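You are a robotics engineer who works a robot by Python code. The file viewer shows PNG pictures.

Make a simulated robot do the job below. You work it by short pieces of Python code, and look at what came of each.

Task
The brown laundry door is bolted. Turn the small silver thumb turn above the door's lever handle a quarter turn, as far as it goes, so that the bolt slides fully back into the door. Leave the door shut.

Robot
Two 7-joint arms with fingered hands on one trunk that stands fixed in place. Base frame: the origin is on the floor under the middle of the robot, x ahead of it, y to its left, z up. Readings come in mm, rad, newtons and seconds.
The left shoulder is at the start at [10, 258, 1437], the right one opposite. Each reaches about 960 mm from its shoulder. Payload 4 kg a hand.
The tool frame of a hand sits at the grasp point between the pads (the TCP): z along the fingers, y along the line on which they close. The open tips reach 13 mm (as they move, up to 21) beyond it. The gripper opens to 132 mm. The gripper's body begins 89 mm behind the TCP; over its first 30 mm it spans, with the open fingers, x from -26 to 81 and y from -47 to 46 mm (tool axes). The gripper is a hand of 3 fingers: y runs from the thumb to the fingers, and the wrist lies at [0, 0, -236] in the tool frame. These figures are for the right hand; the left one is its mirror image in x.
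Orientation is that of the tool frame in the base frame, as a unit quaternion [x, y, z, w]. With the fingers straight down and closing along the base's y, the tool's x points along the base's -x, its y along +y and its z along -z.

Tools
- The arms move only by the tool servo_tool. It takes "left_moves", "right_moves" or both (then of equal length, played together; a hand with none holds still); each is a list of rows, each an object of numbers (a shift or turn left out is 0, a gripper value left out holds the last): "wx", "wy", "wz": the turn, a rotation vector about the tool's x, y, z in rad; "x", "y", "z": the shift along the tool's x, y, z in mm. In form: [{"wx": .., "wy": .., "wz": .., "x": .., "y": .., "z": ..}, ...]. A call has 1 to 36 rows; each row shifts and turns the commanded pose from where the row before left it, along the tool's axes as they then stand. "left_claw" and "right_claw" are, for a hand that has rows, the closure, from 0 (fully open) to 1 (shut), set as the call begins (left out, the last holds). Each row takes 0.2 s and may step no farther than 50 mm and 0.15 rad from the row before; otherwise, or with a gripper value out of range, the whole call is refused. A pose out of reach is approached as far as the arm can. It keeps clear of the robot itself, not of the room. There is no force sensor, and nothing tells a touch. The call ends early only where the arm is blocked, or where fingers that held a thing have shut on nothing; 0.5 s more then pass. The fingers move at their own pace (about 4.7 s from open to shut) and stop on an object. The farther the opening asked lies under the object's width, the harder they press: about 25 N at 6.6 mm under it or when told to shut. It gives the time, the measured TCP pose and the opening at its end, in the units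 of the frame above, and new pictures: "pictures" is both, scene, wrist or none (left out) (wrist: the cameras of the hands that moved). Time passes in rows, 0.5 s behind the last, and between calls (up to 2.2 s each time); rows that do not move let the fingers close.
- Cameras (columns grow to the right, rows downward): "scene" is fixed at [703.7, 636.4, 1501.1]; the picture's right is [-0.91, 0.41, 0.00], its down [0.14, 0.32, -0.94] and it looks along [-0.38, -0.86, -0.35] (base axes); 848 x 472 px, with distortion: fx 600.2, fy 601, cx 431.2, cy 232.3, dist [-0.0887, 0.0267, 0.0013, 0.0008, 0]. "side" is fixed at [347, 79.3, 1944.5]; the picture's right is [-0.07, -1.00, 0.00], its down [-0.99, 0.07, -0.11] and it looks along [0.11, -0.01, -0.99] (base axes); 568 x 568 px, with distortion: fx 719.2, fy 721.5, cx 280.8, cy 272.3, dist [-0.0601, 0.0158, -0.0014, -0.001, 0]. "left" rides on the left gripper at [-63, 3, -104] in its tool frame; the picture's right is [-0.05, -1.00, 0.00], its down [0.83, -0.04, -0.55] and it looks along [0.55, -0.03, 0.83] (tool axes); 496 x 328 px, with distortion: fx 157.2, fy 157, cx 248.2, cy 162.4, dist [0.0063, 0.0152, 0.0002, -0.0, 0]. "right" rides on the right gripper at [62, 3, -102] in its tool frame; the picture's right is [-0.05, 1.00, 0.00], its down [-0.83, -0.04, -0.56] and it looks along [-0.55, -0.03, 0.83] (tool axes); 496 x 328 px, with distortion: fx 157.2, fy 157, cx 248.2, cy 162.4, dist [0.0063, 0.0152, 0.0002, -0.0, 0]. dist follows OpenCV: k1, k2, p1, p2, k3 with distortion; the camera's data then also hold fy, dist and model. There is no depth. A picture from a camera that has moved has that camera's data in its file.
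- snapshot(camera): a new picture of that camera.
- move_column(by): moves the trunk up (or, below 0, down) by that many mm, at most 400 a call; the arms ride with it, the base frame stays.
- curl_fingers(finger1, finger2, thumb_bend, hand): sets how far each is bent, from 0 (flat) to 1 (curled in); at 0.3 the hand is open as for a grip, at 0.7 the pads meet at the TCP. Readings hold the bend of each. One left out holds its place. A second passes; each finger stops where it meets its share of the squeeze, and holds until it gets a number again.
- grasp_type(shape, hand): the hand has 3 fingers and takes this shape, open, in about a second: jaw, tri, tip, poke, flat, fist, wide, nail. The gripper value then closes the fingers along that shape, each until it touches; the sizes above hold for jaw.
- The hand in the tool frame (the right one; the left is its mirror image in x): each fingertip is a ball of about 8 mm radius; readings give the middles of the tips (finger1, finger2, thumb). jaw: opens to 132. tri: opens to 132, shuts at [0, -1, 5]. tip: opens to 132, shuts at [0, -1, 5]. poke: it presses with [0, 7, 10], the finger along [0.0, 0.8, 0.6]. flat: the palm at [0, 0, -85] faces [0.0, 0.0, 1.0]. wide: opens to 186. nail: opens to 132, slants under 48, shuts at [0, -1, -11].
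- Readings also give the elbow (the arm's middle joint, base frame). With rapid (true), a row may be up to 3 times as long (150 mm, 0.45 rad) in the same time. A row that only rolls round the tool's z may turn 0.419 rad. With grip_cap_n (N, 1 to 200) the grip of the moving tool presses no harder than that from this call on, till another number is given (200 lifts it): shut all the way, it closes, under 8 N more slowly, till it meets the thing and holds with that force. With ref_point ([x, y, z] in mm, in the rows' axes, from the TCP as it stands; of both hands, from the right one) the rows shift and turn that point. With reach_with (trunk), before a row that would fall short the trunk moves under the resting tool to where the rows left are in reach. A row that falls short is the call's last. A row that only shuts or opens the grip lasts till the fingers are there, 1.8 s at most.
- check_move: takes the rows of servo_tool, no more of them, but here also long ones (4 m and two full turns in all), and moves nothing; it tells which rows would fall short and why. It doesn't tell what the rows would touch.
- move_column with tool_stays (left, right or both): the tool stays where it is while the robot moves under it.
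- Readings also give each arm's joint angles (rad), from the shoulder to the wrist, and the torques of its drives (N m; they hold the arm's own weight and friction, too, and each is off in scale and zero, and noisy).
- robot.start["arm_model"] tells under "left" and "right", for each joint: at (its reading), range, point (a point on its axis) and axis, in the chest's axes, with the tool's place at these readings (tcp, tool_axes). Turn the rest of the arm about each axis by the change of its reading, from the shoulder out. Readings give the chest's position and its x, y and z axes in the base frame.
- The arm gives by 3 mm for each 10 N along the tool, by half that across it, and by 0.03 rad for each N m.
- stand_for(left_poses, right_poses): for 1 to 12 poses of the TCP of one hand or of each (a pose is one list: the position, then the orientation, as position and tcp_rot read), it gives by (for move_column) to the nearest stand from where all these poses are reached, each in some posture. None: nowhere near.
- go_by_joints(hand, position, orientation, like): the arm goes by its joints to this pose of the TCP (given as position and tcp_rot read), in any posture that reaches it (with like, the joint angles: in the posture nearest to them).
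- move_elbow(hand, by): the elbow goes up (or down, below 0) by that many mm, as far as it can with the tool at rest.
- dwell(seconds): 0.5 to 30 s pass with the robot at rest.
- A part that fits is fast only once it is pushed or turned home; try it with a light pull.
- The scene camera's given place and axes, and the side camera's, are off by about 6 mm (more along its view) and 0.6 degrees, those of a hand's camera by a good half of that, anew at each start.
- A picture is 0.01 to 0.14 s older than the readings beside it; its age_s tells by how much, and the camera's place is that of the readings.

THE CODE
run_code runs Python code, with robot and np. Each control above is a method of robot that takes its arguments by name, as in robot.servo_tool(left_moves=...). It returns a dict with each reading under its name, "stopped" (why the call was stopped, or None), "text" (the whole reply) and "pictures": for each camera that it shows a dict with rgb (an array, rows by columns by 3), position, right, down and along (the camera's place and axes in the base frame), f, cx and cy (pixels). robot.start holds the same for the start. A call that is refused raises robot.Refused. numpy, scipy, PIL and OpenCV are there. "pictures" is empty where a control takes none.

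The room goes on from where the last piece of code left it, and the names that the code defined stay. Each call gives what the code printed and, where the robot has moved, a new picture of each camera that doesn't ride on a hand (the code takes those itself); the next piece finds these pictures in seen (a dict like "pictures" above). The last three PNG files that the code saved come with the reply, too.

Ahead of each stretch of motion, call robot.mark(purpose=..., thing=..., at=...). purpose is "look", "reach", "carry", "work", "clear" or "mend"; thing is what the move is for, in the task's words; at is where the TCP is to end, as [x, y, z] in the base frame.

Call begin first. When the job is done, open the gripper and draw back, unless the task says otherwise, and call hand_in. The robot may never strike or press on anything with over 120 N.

Request:
begin()

```text
The code runs in /workdir/runs/start0.
time_s: 0.0
left_position: [501.6, 254.4, 1319.9]
left_tcp_rot: [0.0, 1.0, 0.0, -0.001]
left_opening: 131.9
left_shape: jaw
left_bend: [0.3, 0.3, 0.3]
left_fingertips: [[-11.6, 73.6, 5.0], [11.8, 74.4, 5.1], [0.2, -75.1, 4.1]]
left_joint angles: [1.723, 0.918, -1.471, 1.581, -1.475, 1.789, -0.89]
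left_joint torques: [20.6, -1.7, 11.8, 0.33, 0.75, -0.18, -0.29]
left_elbow: [238.0, 508.8, 1477.9]
right_position: [310.6, -187.9, 1012.1]
right_tcp_rot: [0.0, 1.0, -0.001, -0.001]
right_opening: 131.7
right_shape: jaw
right_bend: [0.3, 0.3, 0.3]
right_fingertips: [[11.9, 73.4, 5.0], [-11.6, 73.3, 5.1], [0.0, -74.6, 3.9]]
right_joint angles: [0.068, 0.695, -0.74, 2.389, 0.572, -1.874, -0.534]
right_joint torques: [10.23, 3.63, 4.24, 6.86, -0.67, 0.07, -0.13]
right_elbow: [53.1, -458.2, 1162.2]
trunk travel left (down, up): [-462.0, 0.0]
chest position: [-25.8, 0.8, 1436.0]
chest axes: [[1.0, 0.0, -0.0021], [0.0, 1.0, -0.0004], [0.0021, 0.0004, 1.0]]
at 0 s; pictures: scene, side
```

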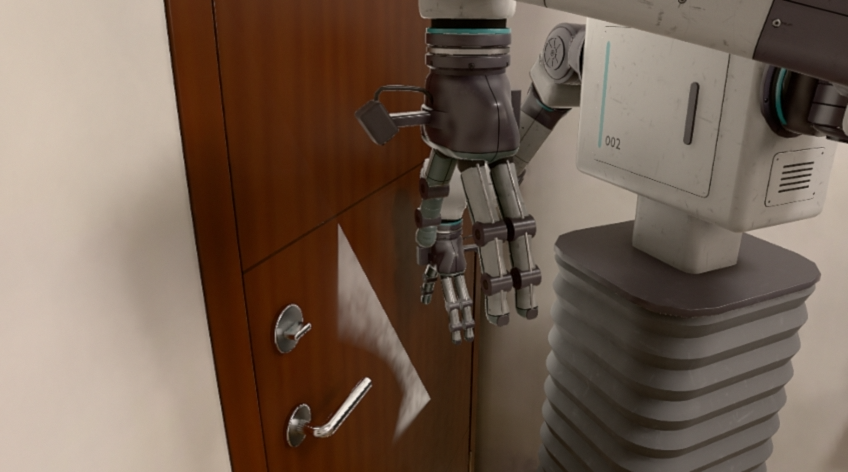

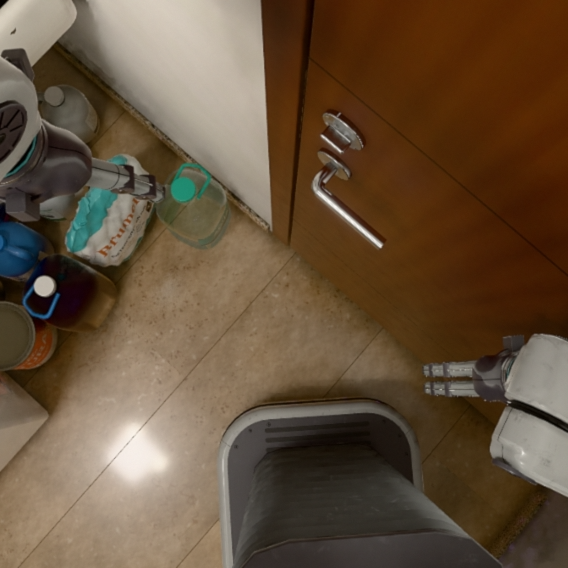

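```python
import numpy as np, cv2
from PIL import Image
print(robot.start.keys())
print(robot.start['arm_model'])
P={}
for c in ['scene','side','left','right']:
    r=robot.snapshot(camera=c)
    P[c]=r['pictures'][c]
    print(c,{k:v for k,v in P[c].items() if k!='rgb'})
def crop(p,x0,y0,x1,y1,s,name):
    im=Image.fromarray(p['rgb'][y0:y1,x0:x1]).resize(((x1-x0)*s,(y1-y0)*s),Image.BICUBIC); im.save(name)
crop(P['scene'],250,280,390,460,6,'a.png')
crop(P['side'],295,95,405,260,6,'b.png')
Image.fromarray(np.vstack([P['left']['rgb'],P['right']['rgb']])).resize((992,1312),Image.BICUBIC).save('c.png')
```

```text
dict_keys(['stopped', 'text', 'time_s', 'left_position', 'left_tcp_rot', 'left_opening', 'left_shape', 'left_bend', 'left_fingertips', 'left_joint angles', 'left_joint torques', 'left_elbow', 'right_position', 'right_tcp_rot', 'right_opening', 'right_shape', 'right_bend', 'right_fingertips', 'right_joint angles', 'right_joint torques', 'right_elbow', 'trunk travel left (down, up)', 'chest position', 'chest axes', 'pictures', 'arm_model'])
{'left': {'at': [1.72299, 0.91752, -1.47114, 1.58214, -1.47428, 1.78861, -0.89082], 'range': [[-1.15192, 2.96706], [-0.40143, 2.56563], [-2.56563, 2.56563], [0.03491, 2.51327], [-2.86234, 2.86234], [-2.00713, 2.00713], [-3.00197, 3.00197]], 'point': [[37.1, 184.1, 1.0], [37.1, 257.6, 1.0], [98.3, 338.5, 10.5], [265.2, 508.2, 39.7], [374.8, 459.9, 68.8], [526.0, 253.8, 123.9], [526.1, 253.9, 68.9]], 'axis': [[0.0, -1.0, -0.0004], [-0.1536, -0.0004, 0.9881], [-0.6005, -0.7941, -0.0937], [0.2309, -0.0601, -0.9711], [-0.7587, 0.6137, -0.2183], [0.6286, 0.7778, 0.0021], [-0.0031, -0.0002, 1.0]], 'slides': [False, False, False, False, False, False, False], 'tcp': [526.7, 253.9, -112.4], 'tool_axes': [[-1.0, -0.0003, -0.0031], [-0.0003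, 1.0, 0.0002], [0.0031, 0.0002, -1.0]]}, 'right': {'at': [0.06789, 0.69464, -0.73967, 2.38883, 0.57247, -1.87448, -0.53407], 'range': [[-1.15192, 2.96706], [-0.40143, 2.56563], [-2.56563, 2.56563], [0.03491, 2.51327], [-2.86234, 2.86234], [-2.00713, 2.00713], [-3.00197, 3.00197]], 'point': [[37.1, -185.2, 0.8], [37.1, -258.8, 0.8], [42.5, -323.9, -77.3], [79.5, -459.7, -271.5], [156.1, -363.8, -260.9], [335.0, -189.0, -184.7], [335.2, -189.0, -239.7]], 'axis': [[0.0, -1.0, -0.0004], [-0.9976, 0.0, -0.0699], [0.0537, -0.6398, -0.7666], [0.6394, -0.5677, 0.5186], [0.4852, 0.8211, 0.3006], [0.8606, -0.5093, 0.0023], [0.0028, 0.0003, -1.0]], 'slides': [False, False, False, False, False, False, False], 'tcp': [335.7, -188.9, -421.0], 'tool_axes': [[-1.0, 0.0004, -0.0028], [0.0004, 1.0, 0.0003], [0.0028, 0.0003, -1.0]]}}
scene {'position': array([ 703.7,  636.4, 1501.1]), 'right': array([-0.9134,  0.407 ,  0.    ]), 'down': array([ 0.1407,  0.3157, -0.9384]), 'along': array([-0.3819, -0.8571, -0.3456]), 'f': 600.2, 'cx': 431.2, 'cy': 232.3, 'fy': 601.0, 'dist': array([-0.0887,  0.0267,  0.0013,  0.0008,  0.    ]), 'model': 'radial', 'age_s': 0.093}
side {'position': array([ 347. ,   79.3, 1944.5]), 'right': array([-0.066 , -0.9978,  0.    ]), 'down': array([-0.9913,  0.0656, -0.1141]), 'along': array([ 0.1138, -0.0075, -0.9935]), 'f': 719.2, 'cx': 280.8, 'cy': 272.3, 'fy': 721.5, 'dist': array([-0.0601,  0.0158, -0.0014, -0.001 ,  0.    ]), 'model': 'radial', 'age_s': 0.073}
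left {'position': array([ 566.4,  258.2, 1424.4]), 'right': array([ 0.0534, -0.9985,  0.0017]), 'down': array([-0.8289, -0.0433,  0.5578]), 'along': array([-0.5569, -0.0311, -0.83  ]), 'f': 157.2, 'cx': 248.2, 'cy': 162.4, 'fy': 157.0, 'dist': array([ 0.0063,  0.0152,  0.0002, -0.    ,  0.    ]), 'model': 'radial', 'age_s': 0.095}
right {'position': array([ 248. , -186. , 1116.2]), 'right': array([ 0.0515,  0.9986, -0.0011]), 'down': array([ 0.8309, -0.0423,  0.5548]), 'along': array([ 0.554 , -0.0294, -0.832 ]), 'f': 157.2, 'cx': 248.2, 'cy': 162.4, 'fy': 157.0, 'dist': array([ 0.0063,  0.0152,  0.0002, -0.    ,  0.    ]), 'model': 'radial', 'age_s': 0.1}
at 0 s; pictures: a.png, b.png, c.png
```

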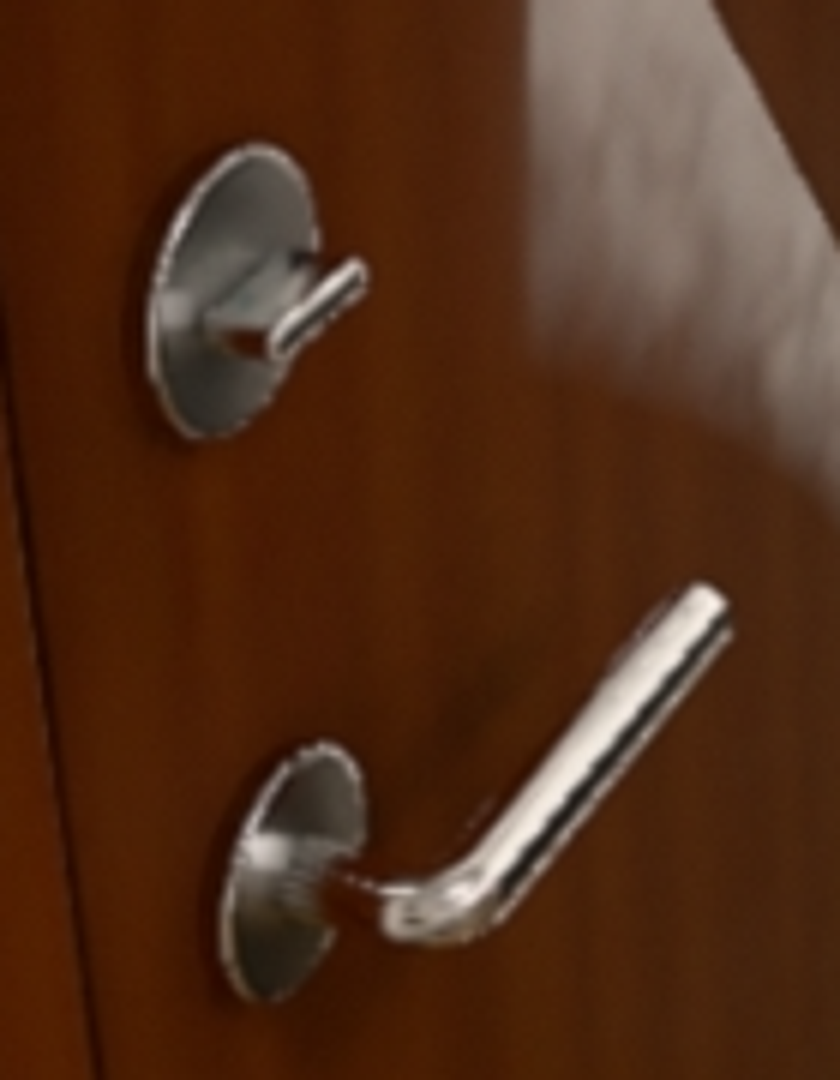

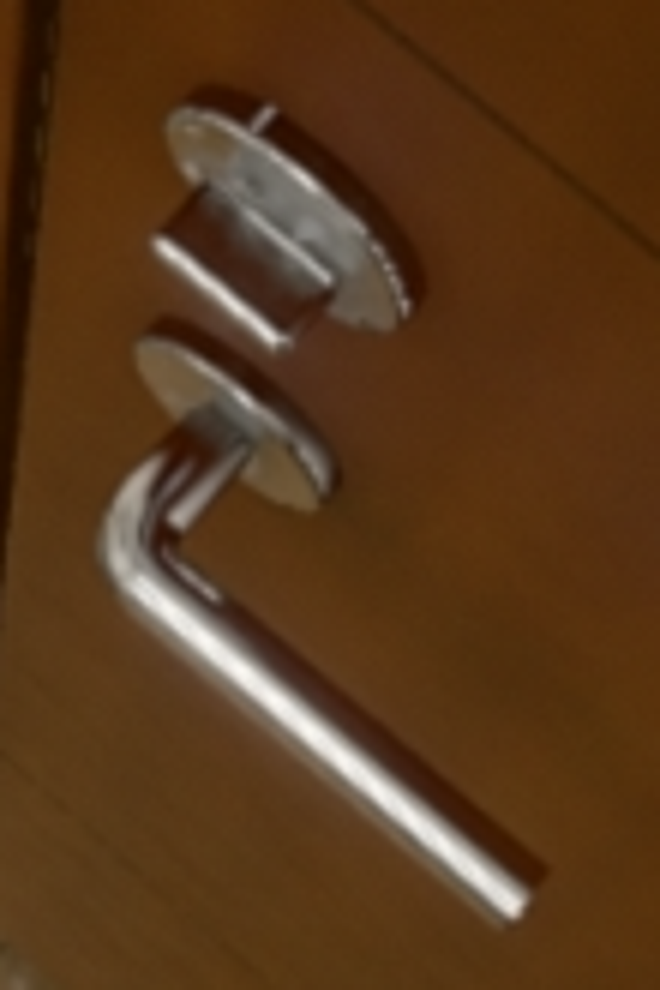

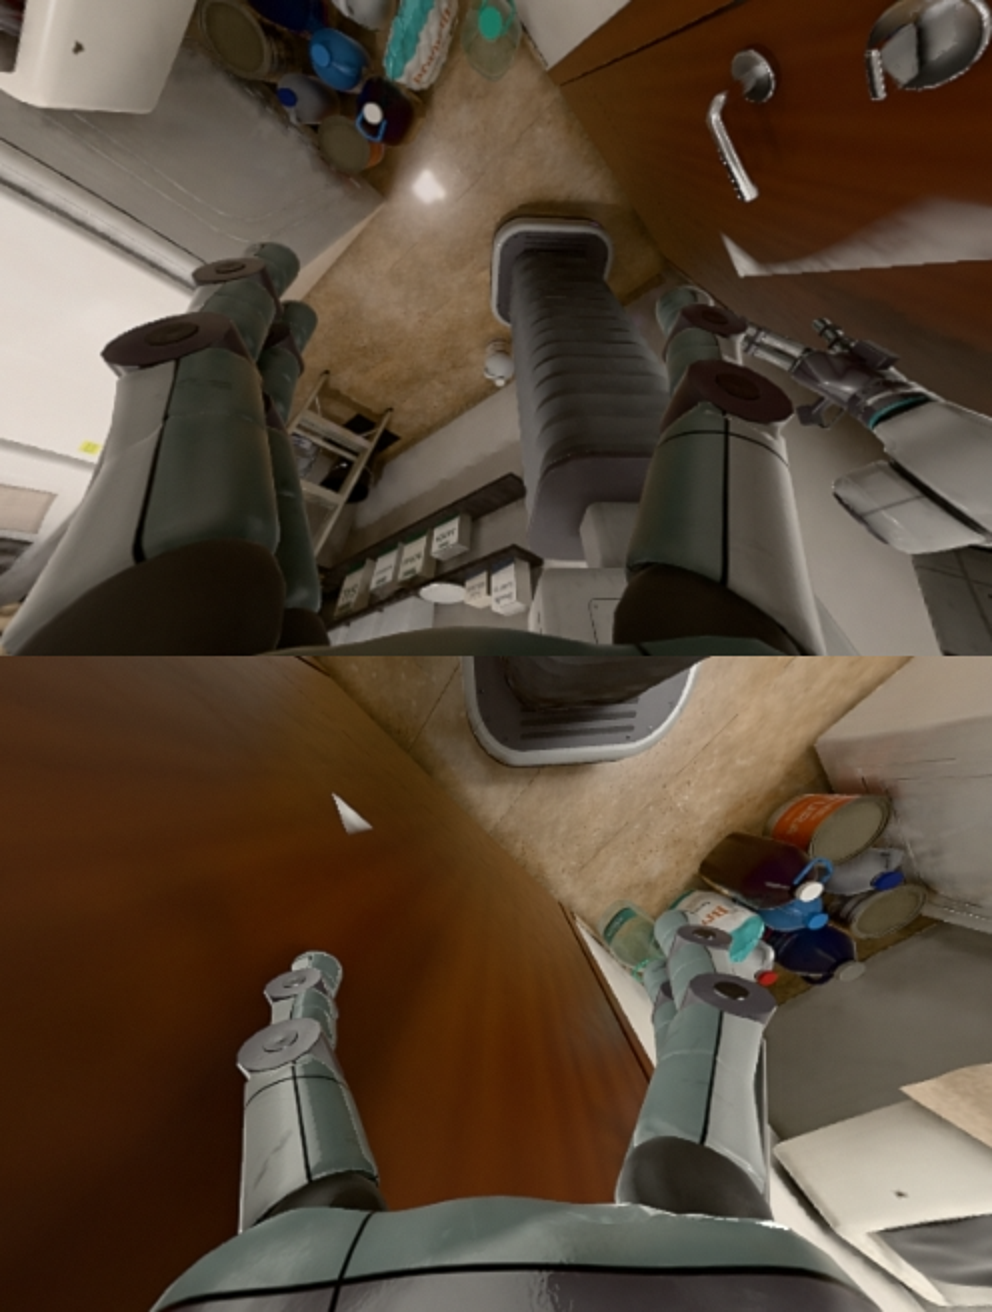

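```python
from scipy.spatial.transform import Rotation as Rot
from scipy.optimize import least_squares
def K(p): return np.array([[p['f'],0,p['cx']],[0,p['fy'],p['cy']],[0,0,1.]])
def ray(p,u,v):
    x,y=cv2.undistortPointsIter(np.array([[[u,v]]],float),K(p),np.array(p['dist']),None,None,(3,100,1e-9))[0,0]
    d=x*p['right']+y*p['down']+p['along']; return np.array(p['position']),d/np.linalg.norm(d)
def proj(p,X):
    X=np.atleast_2d(X)-p['position']; C=X@np.array([p['right'],p['down'],p['along']]).T
    return cv2.projectPoints(C,np.zeros(3),np.zeros(3),K(p),np.array(p['dist']))[0][:,0]
def tri(*obs):
    A=np.zeros((3,3));b=np.zeros(3);rs=[]
    for p,u,v in obs:
        o,d=ray(p,u,v);M=np.eye(3)-np.outer(d,d);A+=M;b+=M@o;rs.append((o,M))
    X=np.linalg.solve(A,b); return X.round(1),[round(float(np.linalg.norm(M@(X-o))),1) for o,M in rs]
sc=lambda x,y:(P['scene'],250+(x+.5)/6-.5,280+(y+.5)/6-.5)
sd=lambda x,y:(P['side'],295+(x+.5)/6-.5,95+(y+.5)/6-.5)
lf=lambda x,y:(P['left'],(x+.5)/2-.5,(y+.5)/2-.5)
print('fin L',tri(sc(280,345),sd(157,242)),tri(sc(280,345),sd(157,242),lf(873,52)))
print('fin R',tri(sc(358,270),sd(284,345)),tri(sc(358,270),sd(284,345),lf(879,98)))
print('rose',tri(sc(238,292),sd(286,218)),tri(sc(238,292),sd(286,218),lf(926,42)))
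print('rose2',tri(sc(297,873),sd(232,424)),tri(sc(297,873),sd(232,424),lf(752,75)))
print('lever end',tri(sc(712,606),sd(525,900)),tri(sc(712,606),sd(525,900),lf(750,197)))
def onz(o,z):
    c,d=ray(*o); return (c+d*(z-c[2])/d[2]).round(1)
for u,v in [(290,247),(425,363),(490,420),(230,198),(100,83)]: print(onz((P['side'],u,v),0))
for u,v in [(310,58),(567,278)]: print(onz((P['side'],u,v),1260))
for u,v in [(244,272),(420,165)]: print(onz((P['scene'],u,v),1260))
crop(P['left'],340,0,496,120,6,'c.png')
crop(P['side'],270,60,380,200,7,'b.png')
crop(P['scene'],210,260,330,400,7,'a.png')
```

```text
fin L (array([ 596.3,   16. , 1145.4]), [3.3, 3.3]) (array([ 599.3,   16.5, 1145.7]), [1.3, 6.1, 5.9])
fin R (array([ 575. ,   -6.8, 1145.5]), [3.7, 3.7]) (array([ 577.7,   -6.5, 1145.3]), [2.0, 6.1, 5.1])
rose (array([ 599.5,   -9. , 1144.9]), [3.2, 3.2]) (array([ 602.5,   -8.8, 1145.9]), [0.6, 6.3, 6.1])
rose2 (array([ 598.4,   -9.3, 1002.1]), [4.3, 4.3]) (array([ 602.1,   -7.7, 1001.5]), [3.3, 7.5, 7.3])
lever end (array([ 485.9,  -65.5, 1005.3]), [3.7, 3.7]) (array([ 488.6,  -65.6, 1003.4]), [3.0, 6.0, 5.6])
[637.3  35.    0. ]
[ 299.3 -306.8    0. ]
[ 135.8 -469.1    0. ]
[783.9 190.7   0. ]
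[1138.4  538.6    0. ]
[ 637.2   30.9 1260. ]
[ 401.5 -201.7 1260. ]
[ 653.5   66.6 1260. ]
[ 321.9 -266.5 1260. ]
at 0 s; pictures: c.png, b.png, a.png
```

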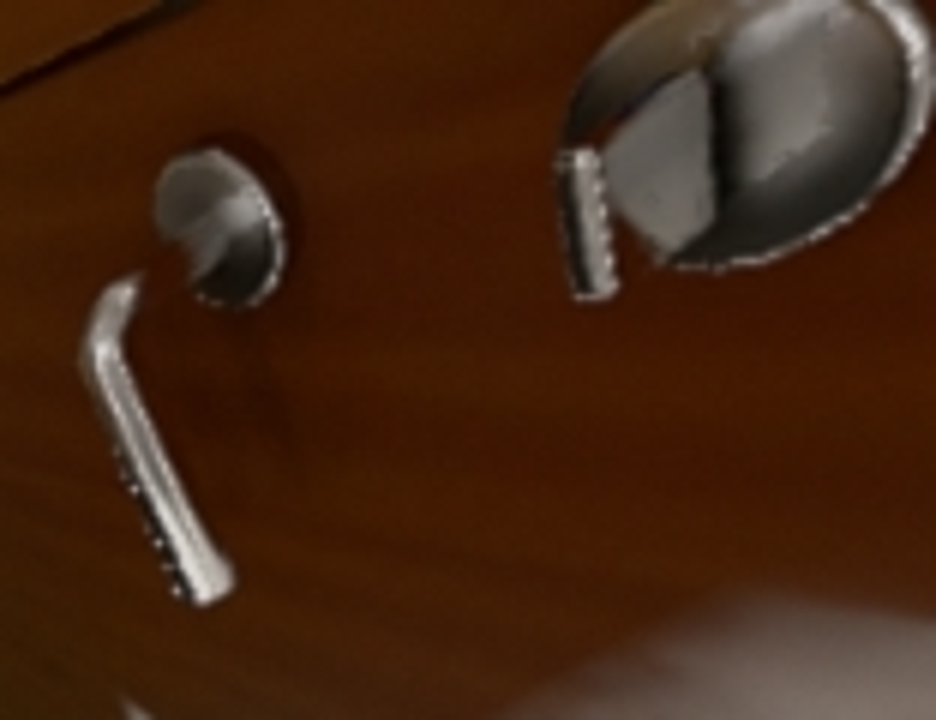

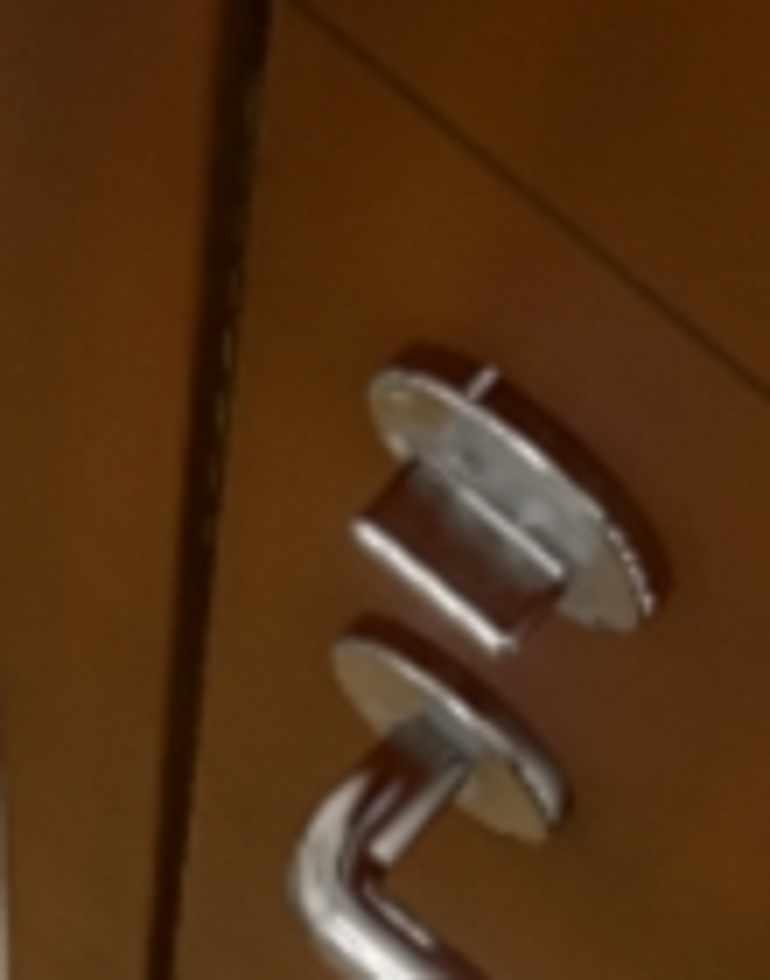

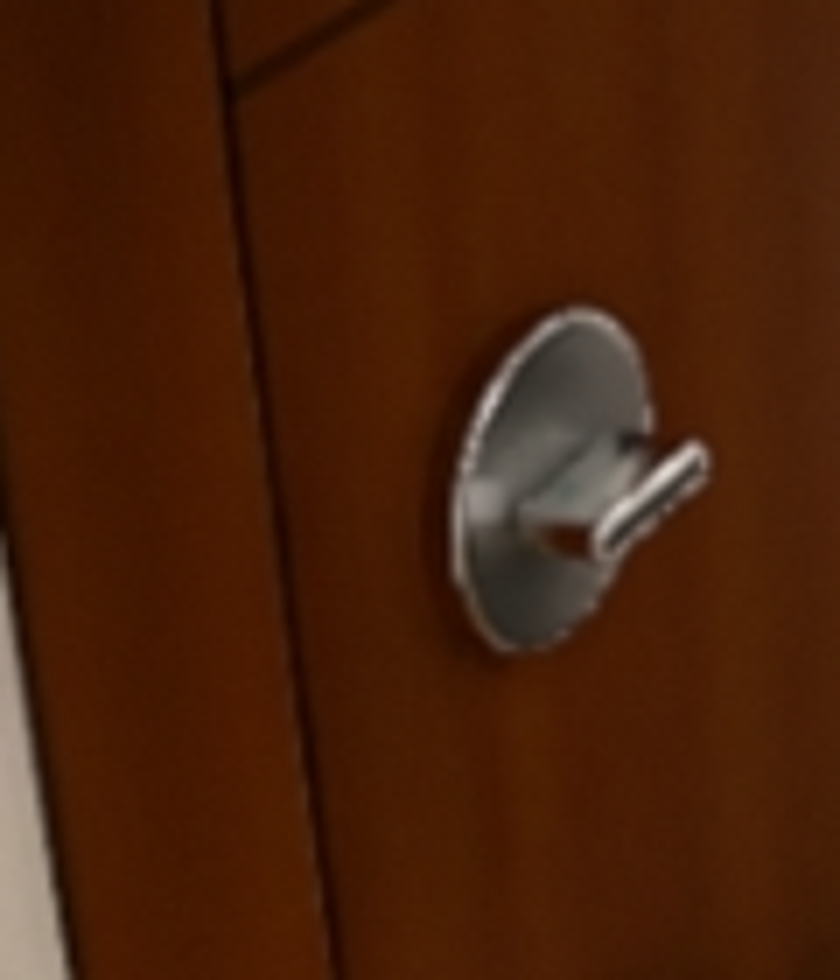

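```python
n=np.array([1,-1,0])/2**.5   # into the door
t=np.array([1,1,0])/2**.5    # along the door, to the jamb
up=np.array([0,0,1.])
Rg=np.column_stack([-t,-up,n])
front=np.array([587,4.8,1145.5])
def pose(r,h='left'): return np.array(r[h+'_position'],float),Rot.from_quat(r[h+'_tcp_rot']).as_matrix()
def rows_from(p0,R0,poses):
    out=[]
    for p,R in poses:
        d=R0.T@(p-p0); w=Rot.from_matrix(R0.T@R).as_rotvec()
        out.append(dict(x=float(d[0]),y=float(d[1]),z=float(d[2]),wx=float(w[0]),wy=float(w[1]),wz=float(w[2]))); p0,R0=p,R
    return out
p0,R0=pose(robot.start)
pre=front-n*50
N=20
w=Rot.from_matrix(R0.T@Rg).as_rotvec()
ctrl=pre-n*90
poses=[]
for i in range(1,N+1):
    u=i/N; s=u*u*(3-2*u)
    poses.append(((1-s)**2*p0+2*s*(1-s)*ctrl+s*s*pre, R0@Rot.from_rotvec(w*s).as_matrix()))
rows=rows_from(p0,R0,poses)
print(max(np.linalg.norm([r['wx'],r['wy'],r['wz']]) for r in rows),max(np.linalg.norm([r['x'],r['y'],r['z']]) for r in rows))
for sg in (1,-1):
    print(robot.check_move(left_moves=rows+[{'z':56},{'wz':sg*1.7}])['text'])
M=robot.start['arm_model']['left']
def fk(q,r=robot.start):
    T=np.eye(4);pts=[];axs=[]
    for i in range(7):
        a=np.array(M['axis'][i]);a/=np.linalg.norm(a);c=np.array(M['point'][i])
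        pts.append(T[:3,:3]@c+T[:3,3]);axs.append(T[:3,:3]@a)
        Ri=Rot.from_rotvec(a*(q[i]-M['at'][i])).as_matrix();Ti=np.eye(4);Ti[:3,:3]=Ri;Ti[:3,3]=c-Ri@c;T=T@Ti
    C=np.array(r['chest axes']).T;o=np.array(r['chest position'])
    return o+C@(T[:3,:3]@M['tcp']+T[:3,3]),C@T[:3,:3]@np.array(M['tool_axes']).T,[o+C@p for p in pts],[C@a for a in axs]
q=np.array(robot.start['left_joint angles'])
for p,R in poses+[(pre+n*56,Rg)]:
    q0=q.copy()
    def f(q):
        a,b,_,_=fk(q);return np.r_[(a-p)/100,Rot.from_matrix(b.T@R).as_rotvec()*3,(q-q0)*.01]
    q=least_squares(f,q).x
    pts=fk(q)[2]
    print(p.round(),q.round(2),pts[3].round(),pts[5].round())
```

```text
0.12845690945481503 24.184112293117277
left hand would fall short: row 22 (row 22: joint 7 at its end (1 is at the shoulder); short by 1.0 mm and 0.175 rad; another posture of the arm reaches the last pose; with reach_with the robot looks for a place from which the rows are in reach)
left fingertips at the last pose, as now bent (base frame): [[645.0, 48.0, 1169.0], [647.0, 50.0, 1145.0], [541.0, -55.0, 1138.0]]
every row is in reach
left fingertips at the last pose, as now bent (base frame): [[541.0, -56.0, 1145.0], [543.0, -54.0, 1169.0], [646.0, 50.0, 1138.0]]
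[ 501.  252. 1317.] [ 1.71  0.92 -1.47  1.59 -1.47  1.77 -0.89] [ 239.  509. 1473.] [ 501.  255. 1554.]
[ 501.  246. 1310.] [ 1.69  0.93 -1.47  1.61 -1.47  1.73 -0.86] [ 237.  512. 1468.] [ 497.  256. 1546.]
[ 500.  236. 1299.] [ 1.67  0.95 -1.46  1.64 -1.46  1.67 -0.83] [ 232.  517. 1461.] [ 492.  257. 1535.]
[ 500.  224. 1286.] [ 1.63  0.98 -1.45  1.68 -1.45  1.58 -0.8 ] [ 226.  523. 1452.] [ 484.  260. 1519.]
[ 499.  209. 1270.] [ 1.58  1.01 -1.44  1.72 -1.44  1.47 -0.76] [ 219.  529. 1442.] [ 475.  262. 1499.]
[ 499.  193. 1253.] [ 1.52  1.04 -1.44  1.77 -1.44  1.35 -0.72] [ 210.  536. 1432.] [ 464.  265. 1475.]
[ 500.  176. 1235.] [ 1.46  1.07 -1.44  1.82 -1.45  1.2  -0.68] [ 200.  542. 1420.] [ 453.  268. 1448.]
[ 502.  159. 1219.] [ 1.39  1.1  -1.44  1.86 -1.46  1.04 -0.65] [ 191.  547. 1409.] [ 441.  270. 1419.]
[ 504.  142. 1203.] [ 1.32  1.12 -1.44  1.89 -1.47  0.87 -0.63] [ 182.  551. 1398.] [ 429.  270. 1387.]
[ 507.  126. 1189.] [ 1.25  1.13 -1.45  1.91 -1.49  0.69 -0.61] [ 176.  553. 1386.] [ 418.  269. 1354.]
[ 511.  110. 1177.] [ 1.17  1.13 -1.46  1.91 -1.5   0.51 -0.6 ] [ 173.  552. 1373.] [ 408.  267. 1321.]
[ 516.   96. 1167.] [ 1.1   1.11 -1.46  1.91 -1.49  0.34 -0.61] [ 171.  549. 1358.] [ 400.  262. 1288.]
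[ 522.   83. 1159.] [ 1.    1.08 -1.44  1.89 -1.45  0.18 -0.67] [ 170.  544. 1339.] [ 394.  255. 1258.]
[ 528.   72. 1154.] [ 0.77  1.03 -1.26  1.86 -1.34  0.09 -0.87] [ 158.  533. 1298.] [ 389.  247. 1230.]
[ 534.   62. 1150.] [ 0.47  0.91 -0.98  1.83 -1.24  0.1  -1.11] [ 130.  509. 1239.] [ 386.  238. 1205.]
[ 539.   54. 1147.] [ 0.26  0.75 -0.77  1.79 -1.18  0.14 -1.32] [ 101.  474. 1188.] [ 384.  229. 1184.]
[ 544.   48. 1146.] [ 0.15  0.61 -0.65  1.76 -1.14  0.19 -1.48] [  79.  437. 1154.] [ 384.  221. 1168.]
[ 548.   44. 1146.] [ 0.08  0.5  -0.57  1.73 -1.11  0.22 -1.59] [  64.  406. 1134.] [ 384.  214. 1155.]
[ 551.   41. 1146.] [ 0.05  0.43 -0.53  1.72 -1.09  0.25 -1.66] [  55.  386. 1124.] [ 384.  209. 1148.]
[ 552.   40. 1146.] [ 0.04  0.41 -0.51  1.71 -1.09  0.26 -1.68] [  53.  379. 1121.] [ 385.  207. 1145.]
[5.910e+02 1.000e+00 1.146e+03] [ 0.18  0.32 -0.58  1.56 -1.11  0.24 -1.67] [  97.  347. 1119.] [ 424.  168. 1145.]
at 0 s; pictures: scene, side
```

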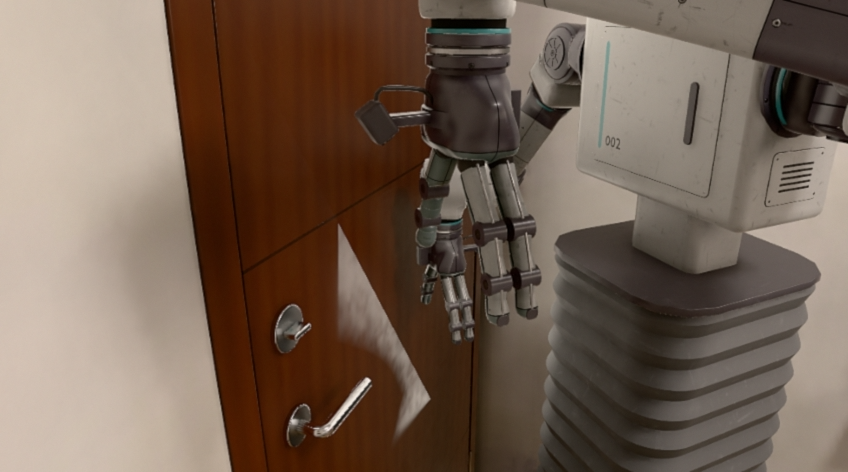

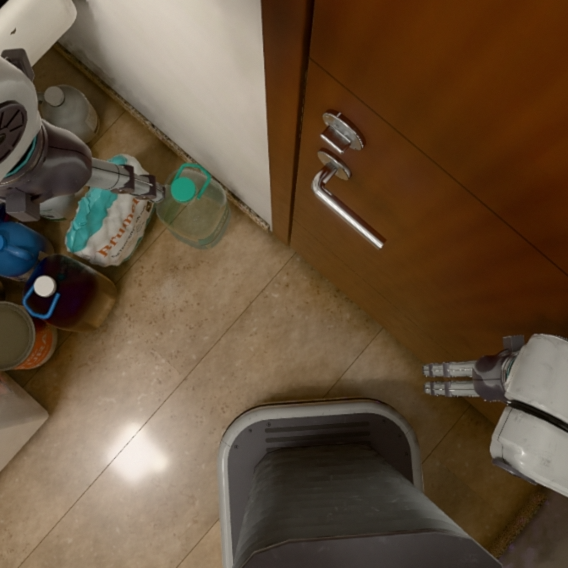

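```python
qg=q.copy()
for tgt,name in [(pre+n*56,'grasp'),(pre,'pre')]:
    q=qg.copy();print(name)
    for ez in range(1120,1440,25):
        def f(q):
            a,b,pts,_=fk(q);return np.r_[(a-tgt)/100,Rot.from_matrix(b.T@Rg).as_rotvec()*3,(pts[3][2]-ez)/100]
        s=least_squares(f,q);q=s.x
        print(ez,q.round(2),fk(q)[2][3].round(),round(s.cost,5))
print(robot.check_move(left_moves=rows+[{'z':14}]*4+[{'wz':.15}]*12)['text'])
```

```text
grasp
1120 [ 0.19  0.33 -0.6   1.57 -1.08  0.23 -1.69] [  98.  350. 1120.] 0.0
1145 [ 0.28  0.46 -0.83  1.71 -0.11 -0.   -2.52] [ 118.  389. 1141.] 0.00205
1170 [ 0.34  0.52 -0.88  1.72 -0.1  -0.   -2.45] [ 133.  407. 1155.] 0.02678
1195 [ 0.52  0.65 -0.88  1.71 -3.02 -0.    0.68] [ 172.  443. 1199.] 0.00302
1220 [ 0.62  0.7  -1.01  1.82 -3.64  0.13  1.37] [ 185.  456. 1220.] 0.0
1245 [ 0.74  0.74 -1.2   1.87 -3.95  0.25  1.76] [ 204.  465. 1245.] 0.0
1270 [ 0.88  0.76 -1.38  1.88 -4.06  0.35  1.95] [ 222.  469. 1270.] 0.0
1295 [ 1.01  0.76 -1.55  1.89 -4.11  0.45  2.08] [ 239.  469. 1295.] 0.0
1320 [ 1.14  0.74 -1.71  1.89 -4.13  0.53  2.18] [ 256.  465. 1320.] 0.0
1345 [ 1.27  0.71 -1.87  1.89 -4.13  0.62  2.26] [ 272.  458. 1345.] 0.0
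1370 [ 1.38  0.67 -2.01  1.89 -4.12  0.71  2.34] [ 287.  447. 1370.] 0.0
1395 [ 1.49  0.61 -2.15  1.89 -4.1   0.8   2.41] [ 302.  432. 1395.] 0.0
1420 [ 1.58  0.54 -2.28  1.89 -4.08  0.89  2.49] [ 315.  412. 1420.] 0.0
pre
1120 [ 0.04  0.4  -0.51  1.71 -1.1   0.26 -1.67] [  52.  378. 1120.] 0.0
1145 [ 0.13  0.56 -0.75  1.88  0.03 -0.01 -2.68] [  72.  422. 1144.] 0.00019
1170 [ 0.18  0.63 -0.79  1.91  0.18 -0.01 -2.76] [  84.  441. 1158.] 0.01733
1195 [ 0.37  0.76 -0.78  1.88  3.12 -0.   -5.47] [ 126.  476. 1201.] 0.00581
1220 [ 0.47  0.81 -0.9   1.78  3.67 -0.09 -5.96] [ 143.  486. 1220.] 0.0
1245 [ 0.62  0.85 -1.15  1.72  4.18 -0.24 -6.39] [ 166.  494. 1245.] 0.0
1270 [ 0.78  0.87 -1.37  1.7   4.4  -0.35 -6.52] [ 186.  499. 1270.] 0.0
1295 [ 0.94  0.88 -1.59  1.69  4.55 -0.45 -6.58] [ 206.  500. 1295.] 0.0
1320 [ 1.1   0.87 -1.79  1.69  4.66 -0.54 -6.6 ] [ 225.  497. 1320.] 0.0
1345 [ 1.25  0.83 -1.98  1.69  4.75 -0.64 -6.6 ] [ 244.  490. 1345.] 0.0
1370 [ 1.38  0.79 -2.16  1.69  4.83 -0.73 -6.59] [ 262.  480. 1370.] 0.0
1395 [ 1.5   0.72 -2.32  1.69  4.91 -0.83 -6.57] [ 279.  465. 1395.] 0.0
1420 [ 1.6   0.64 -2.48  1.7   4.99 -0.92 -6.53] [ 296.  446. 1420.] 0.0
left hand would fall short: row 35, 36 (row 35: joint 7 at its end (1 is at the shoulder); short by 0.0 mm and 0.14 rad; another posture of the arm reaches the last pose; with reach_with the robot looks for a place from which the rows are in reach)
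left fingertips at the last pose, as now bent (base frame): [[643.0, 46.0, 1176.0], [647.0, 50.0, 1153.0], [542.0, -54.0, 1130.0]]
at 0 s; pictures: scene, side
```

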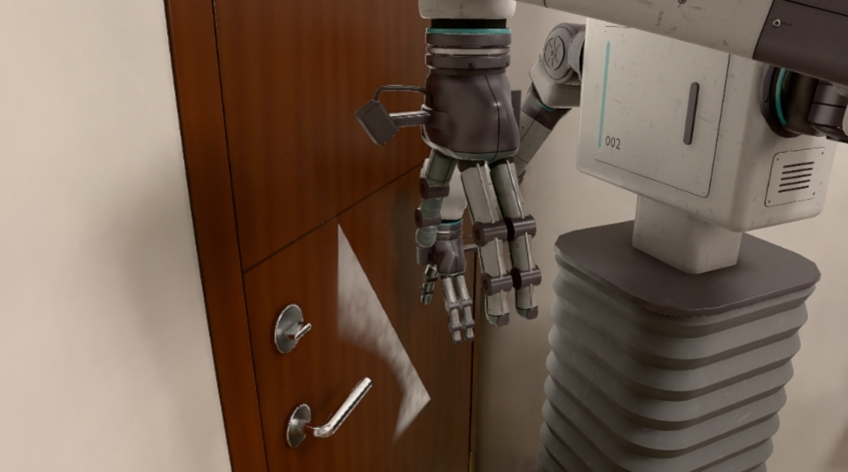

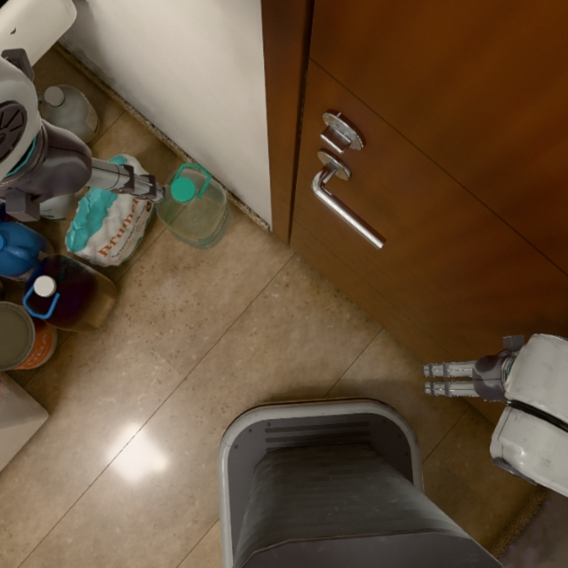

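```python
qs=np.array(robot.start['left_joint angles'])
def ik(tgt,R,ez,q):
    def f(q):
        a,b,pts,_=fk(q);return np.r_[(a-tgt)/100,Rot.from_matrix(b.T@R).as_rotvec()*3,(pts[3][2]-ez)/100]
    return least_squares(f,q).x
cands={}
for ez in (1280,1320,1380):
    qe=ik(pre,Rg,ez,np.array([1.1,.87,-1.79,1.69,-1.62,-.54,-.32]))
    a0,b0,_,_=fk(qs);N=20;ps=[]
    for i in range(1,N+1):
        u=i/N;s=u*u*(3-2*u);a,b,_,_=fk(qs+(qe-qs)*s)
        ps.append((a+(p0-a0)*(1-s),b))
    rw=rows_from(p0,R0,ps);cands[ez]=(qe,ps,rw)
    print(ez,qe.round(2),max(np.linalg.norm([r['wx'],r['wy'],r['wz']]) for r in rw))
    print([(int((front-p)@n),int((p-front)@t),int(p[2])) for p,_ in ps])
    for sg in (1,-1):
        print(robot.check_move(left_moves=rw+[{'z':14}]*4+[{'wz':sg*.15}]*12)['text'])
```

```text
1280 [ 0.85  0.88 -1.46  1.69 -1.82 -0.39 -0.27] 0.13064951037780725
[(233, 116, 1316), (224, 116, 1307), (210, 116, 1293), (191, 115, 1276), (170, 113, 1256), (147, 110, 1235), (124, 105, 1214), (101, 99, 1195), (80, 90, 1178), (63, 80, 1164), (49, 69, 1153), (39, 58, 1146), (33, 46, 1141), (31, 35, 1139), (32, 25, 1139), (36, 16, 1140), (40, 9, 1142), (45, 4, 1143), (48, 1, 1145), (50, 0, 1145)]
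every row is in reach
left fingertips at the last pose, as now bent (base frame): [[643.0, 46.0, 1176.0], [647.0, 50.0, 1153.0], [542.0, -54.0, 1130.0]]
every row is in reach
left fingertips at the last pose, as now bent (base frame): [[541.0, -56.0, 1152.0], [545.0, -52.0, 1176.0], [645.0, 49.0, 1131.0]]
1320 [ 1.1   0.87 -1.79  1.69 -1.63 -0.54 -0.31] 0.13053820395147614
[(233, 116, 1316), (223, 115, 1307), (209, 115, 1294), (190, 113, 1276), (168, 111, 1257), (144, 107, 1236), (120, 101, 1216), (97, 94, 1197), (76, 85, 1181), (59, 74, 1167), (45, 63, 1156), (35, 52, 1149), (30, 41, 1144), (29, 30, 1142), (30, 21, 1141), (35, 14, 1142), (40, 8, 1143), (45, 3, 1144), (48, 0, 1145), (49, 0, 1145)]
every row is in reach
left fingertips at the last pose, as now bent (base frame): [[643.0, 46.0, 1176.0], [647.0, 50.0, 1153.0], [542.0, -54.0, 1130.0]]
every row is in reach
left fingertips at the last pose, as now bent (base frame): [[541.0, -56.0, 1152.0], [545.0, -52.0, 1176.0], [645.0, 49.0, 1131.0]]
1380 [ 1.43  0.76 -2.23  1.69 -1.42 -0.77 -0.3 ] 0.13153594702550497
[(233, 115, 1316), (222, 114, 1307), (206, 112, 1294), (185, 109, 1277), (161, 104, 1257), (135, 97, 1237), (110, 89, 1217), (85, 79, 1198), (64, 68, 1182), (46, 57, 1169), (33, 46, 1158), (24, 35, 1151), (21, 26, 1146), (21, 18, 1143), (25, 12, 1142), (31, 7, 1142), (37, 4, 1143), (43, 1, 1144), (48, 0, 1145), (50, 0, 1145)]
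every row is in reach
left fingertips at the last pose, as now bent (base frame): [[643.0, 46.0, 1176.0], [647.0, 50.0, 1152.0], [542.0, -54.0, 1130.0]]
every row is in reach
left fingertips at the last pose, as now bent (base frame): [[541.0, -56.0, 1152.0], [545.0, -52.0, 1176.0], [645.0, 50.0, 1130.0]]
at 0 s; pictures: scene, side
```

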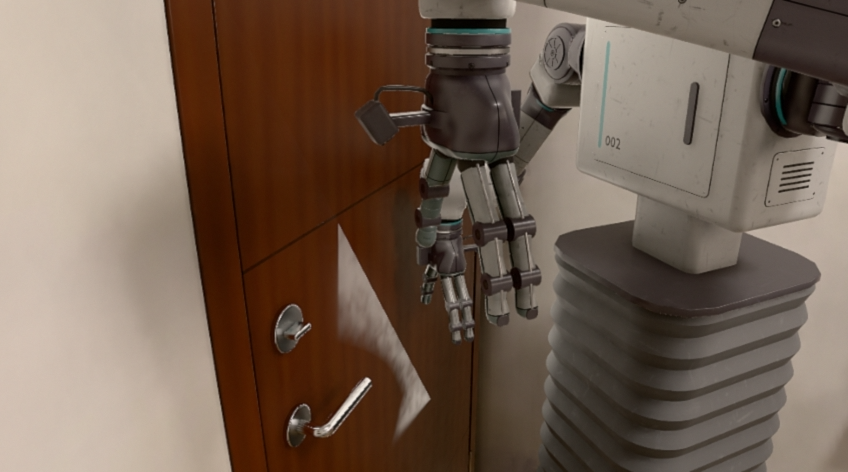

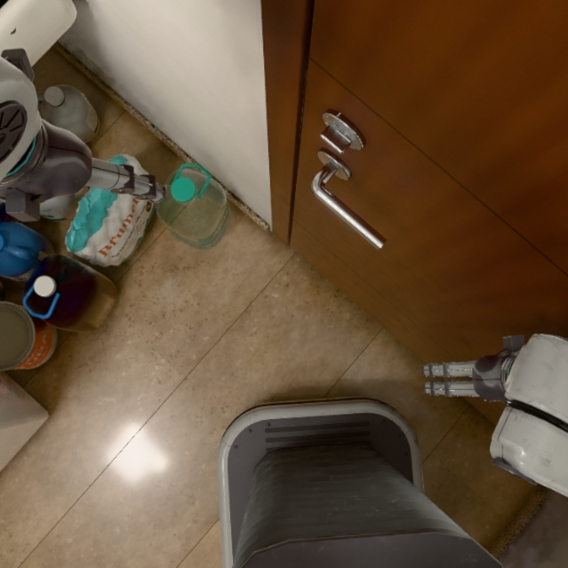

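```python
pre=front-n*45
opts={}
N=20
S=[(lambda u:u*u*(3-2*u))(i/N) for i in range(1,N+1)]
opts['straight']=[(p0+(pre-p0)*s,R0@Rot.from_rotvec(w*s).as_matrix()) for s in S]
d0=(front-p0)@n
for e in (1.3,1.7):
    ps=[]
    for s,(p,R) in zip(S,cands[1280][1]):
        d=45+(d0-45)*(1-s)**e
        ps.append((p+n*((front-p)@n-d),R))
    opts['blend%.1f'%e]=ps
for k,ps in opts.items():
    rw=rows_from(p0,R0,ps)
    for sg in (1,-1):
        print(k,sg,robot.check_move(left_moves=rw+[{'z':17}]*3+[{'wz':sg*.2}]*10)['text'].split('\n')[0])
```

```text
straight 1 left hand would fall short: row 31, 32, 33 (row 31: joint 7 at its end (1 is at the shoulder); short by 0.0 mm and 0.087 rad; another posture of the arm reaches the last pose; with reach_with the robot looks for a place from which the rows are in reach)
straight -1 every row is in reach
blend1.3 1 every row is in reach
blend1.3 -1 every row is in reach
blend1.7 1 every row is in reach
blend1.7 -1 every row is in reach
at 0 s; pictures: scene, side
```

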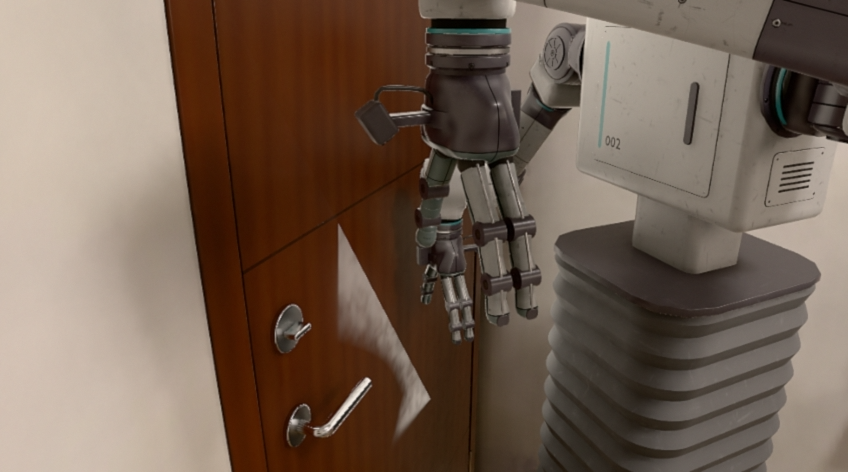

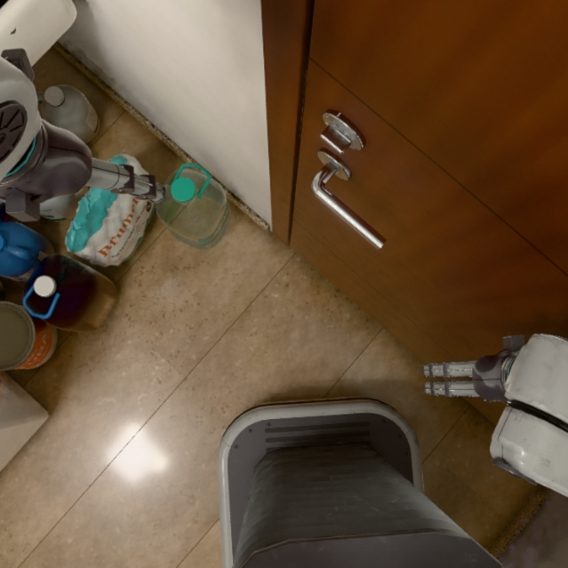

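```python
ps=opts['blend1.7']; ps[-1]=(pre,Rg)
robot.mark(purpose='reach',thing='thumb turn',at=[float(v) for v in pre])
r=robot.servo_tool(left_moves=rows_from(p0,R0,ps),left_claw=0.68,pictures='both')
print(r['text']); r1=r; P1=r['pictures']
crop(P1['left'],0,0,496,328,3,'c.png')
crop(P1['side'],240,80,390,230,7,'b.png')
crop(P1['scene'],250,260,430,400,6,'a.png')
```

```text
time_s: 5.3
left_position: [554.4, 36.0, 1147.4]
left_tcp_rot: [-0.27, 0.654, -0.651, 0.274]
left_opening: 42.4
left_shape: jaw
left_bend: [0.57, 0.57, 0.57]
left_fingertips: [[-12.2, 28.1, 5.8], [11.8, 29.3, 5.1], [-0.2, -30.3, 3.7]]
left_joint angles: [0.061, 0.41, -0.525, 1.709, -1.11, 0.248, -1.655]
left_joint torques: [12.16, 2.32, 5.43, 10.18, 0.09, -0.09, -0.23]
left_elbow: [56.0, 381.8, 1120.6]
right_position: [308.7, -188.5, 1012.2]
right_tcp_rot: [0.0, 1.0, -0.001, -0.001]
right_opening: 131.7
right_shape: jaw
right_bend: [0.3, 0.3, 0.3]
right_fingertips: [[11.9, 73.4, 5.0], [-11.6, 73.3, 5.1], [0.0, -74.6, 3.9]]
right_joint angles: [0.07, 0.693, -0.74, 2.386, 0.574, -1.876, -0.534]
right_joint torques: [10.62, 3.73, 4.26, 6.82, -0.66, 0.1, -0.14]
right_elbow: [53.1, -458.2, 1162.2]
left joints allow a turn about the tool's z of: [1.396, -6.283]
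trunk travel left (down, up): [-462.0, 0.0]
chest position: [-28.5, 0.3, 1434.9]
chest axes: [[1.0, 0.0, -0.0013], [0.0, 1.0, 0.0002], [0.0013, -0.0002, 1.0]]
Traceback (most recent call last):
  File "code7", line 7, in <module>
    crop(P1['side'],240,80,390,230,7,'b.png')
         ~~^^^^^^^^
KeyError: 'side'
at 5 s; pictures: scene, side, c.png
```

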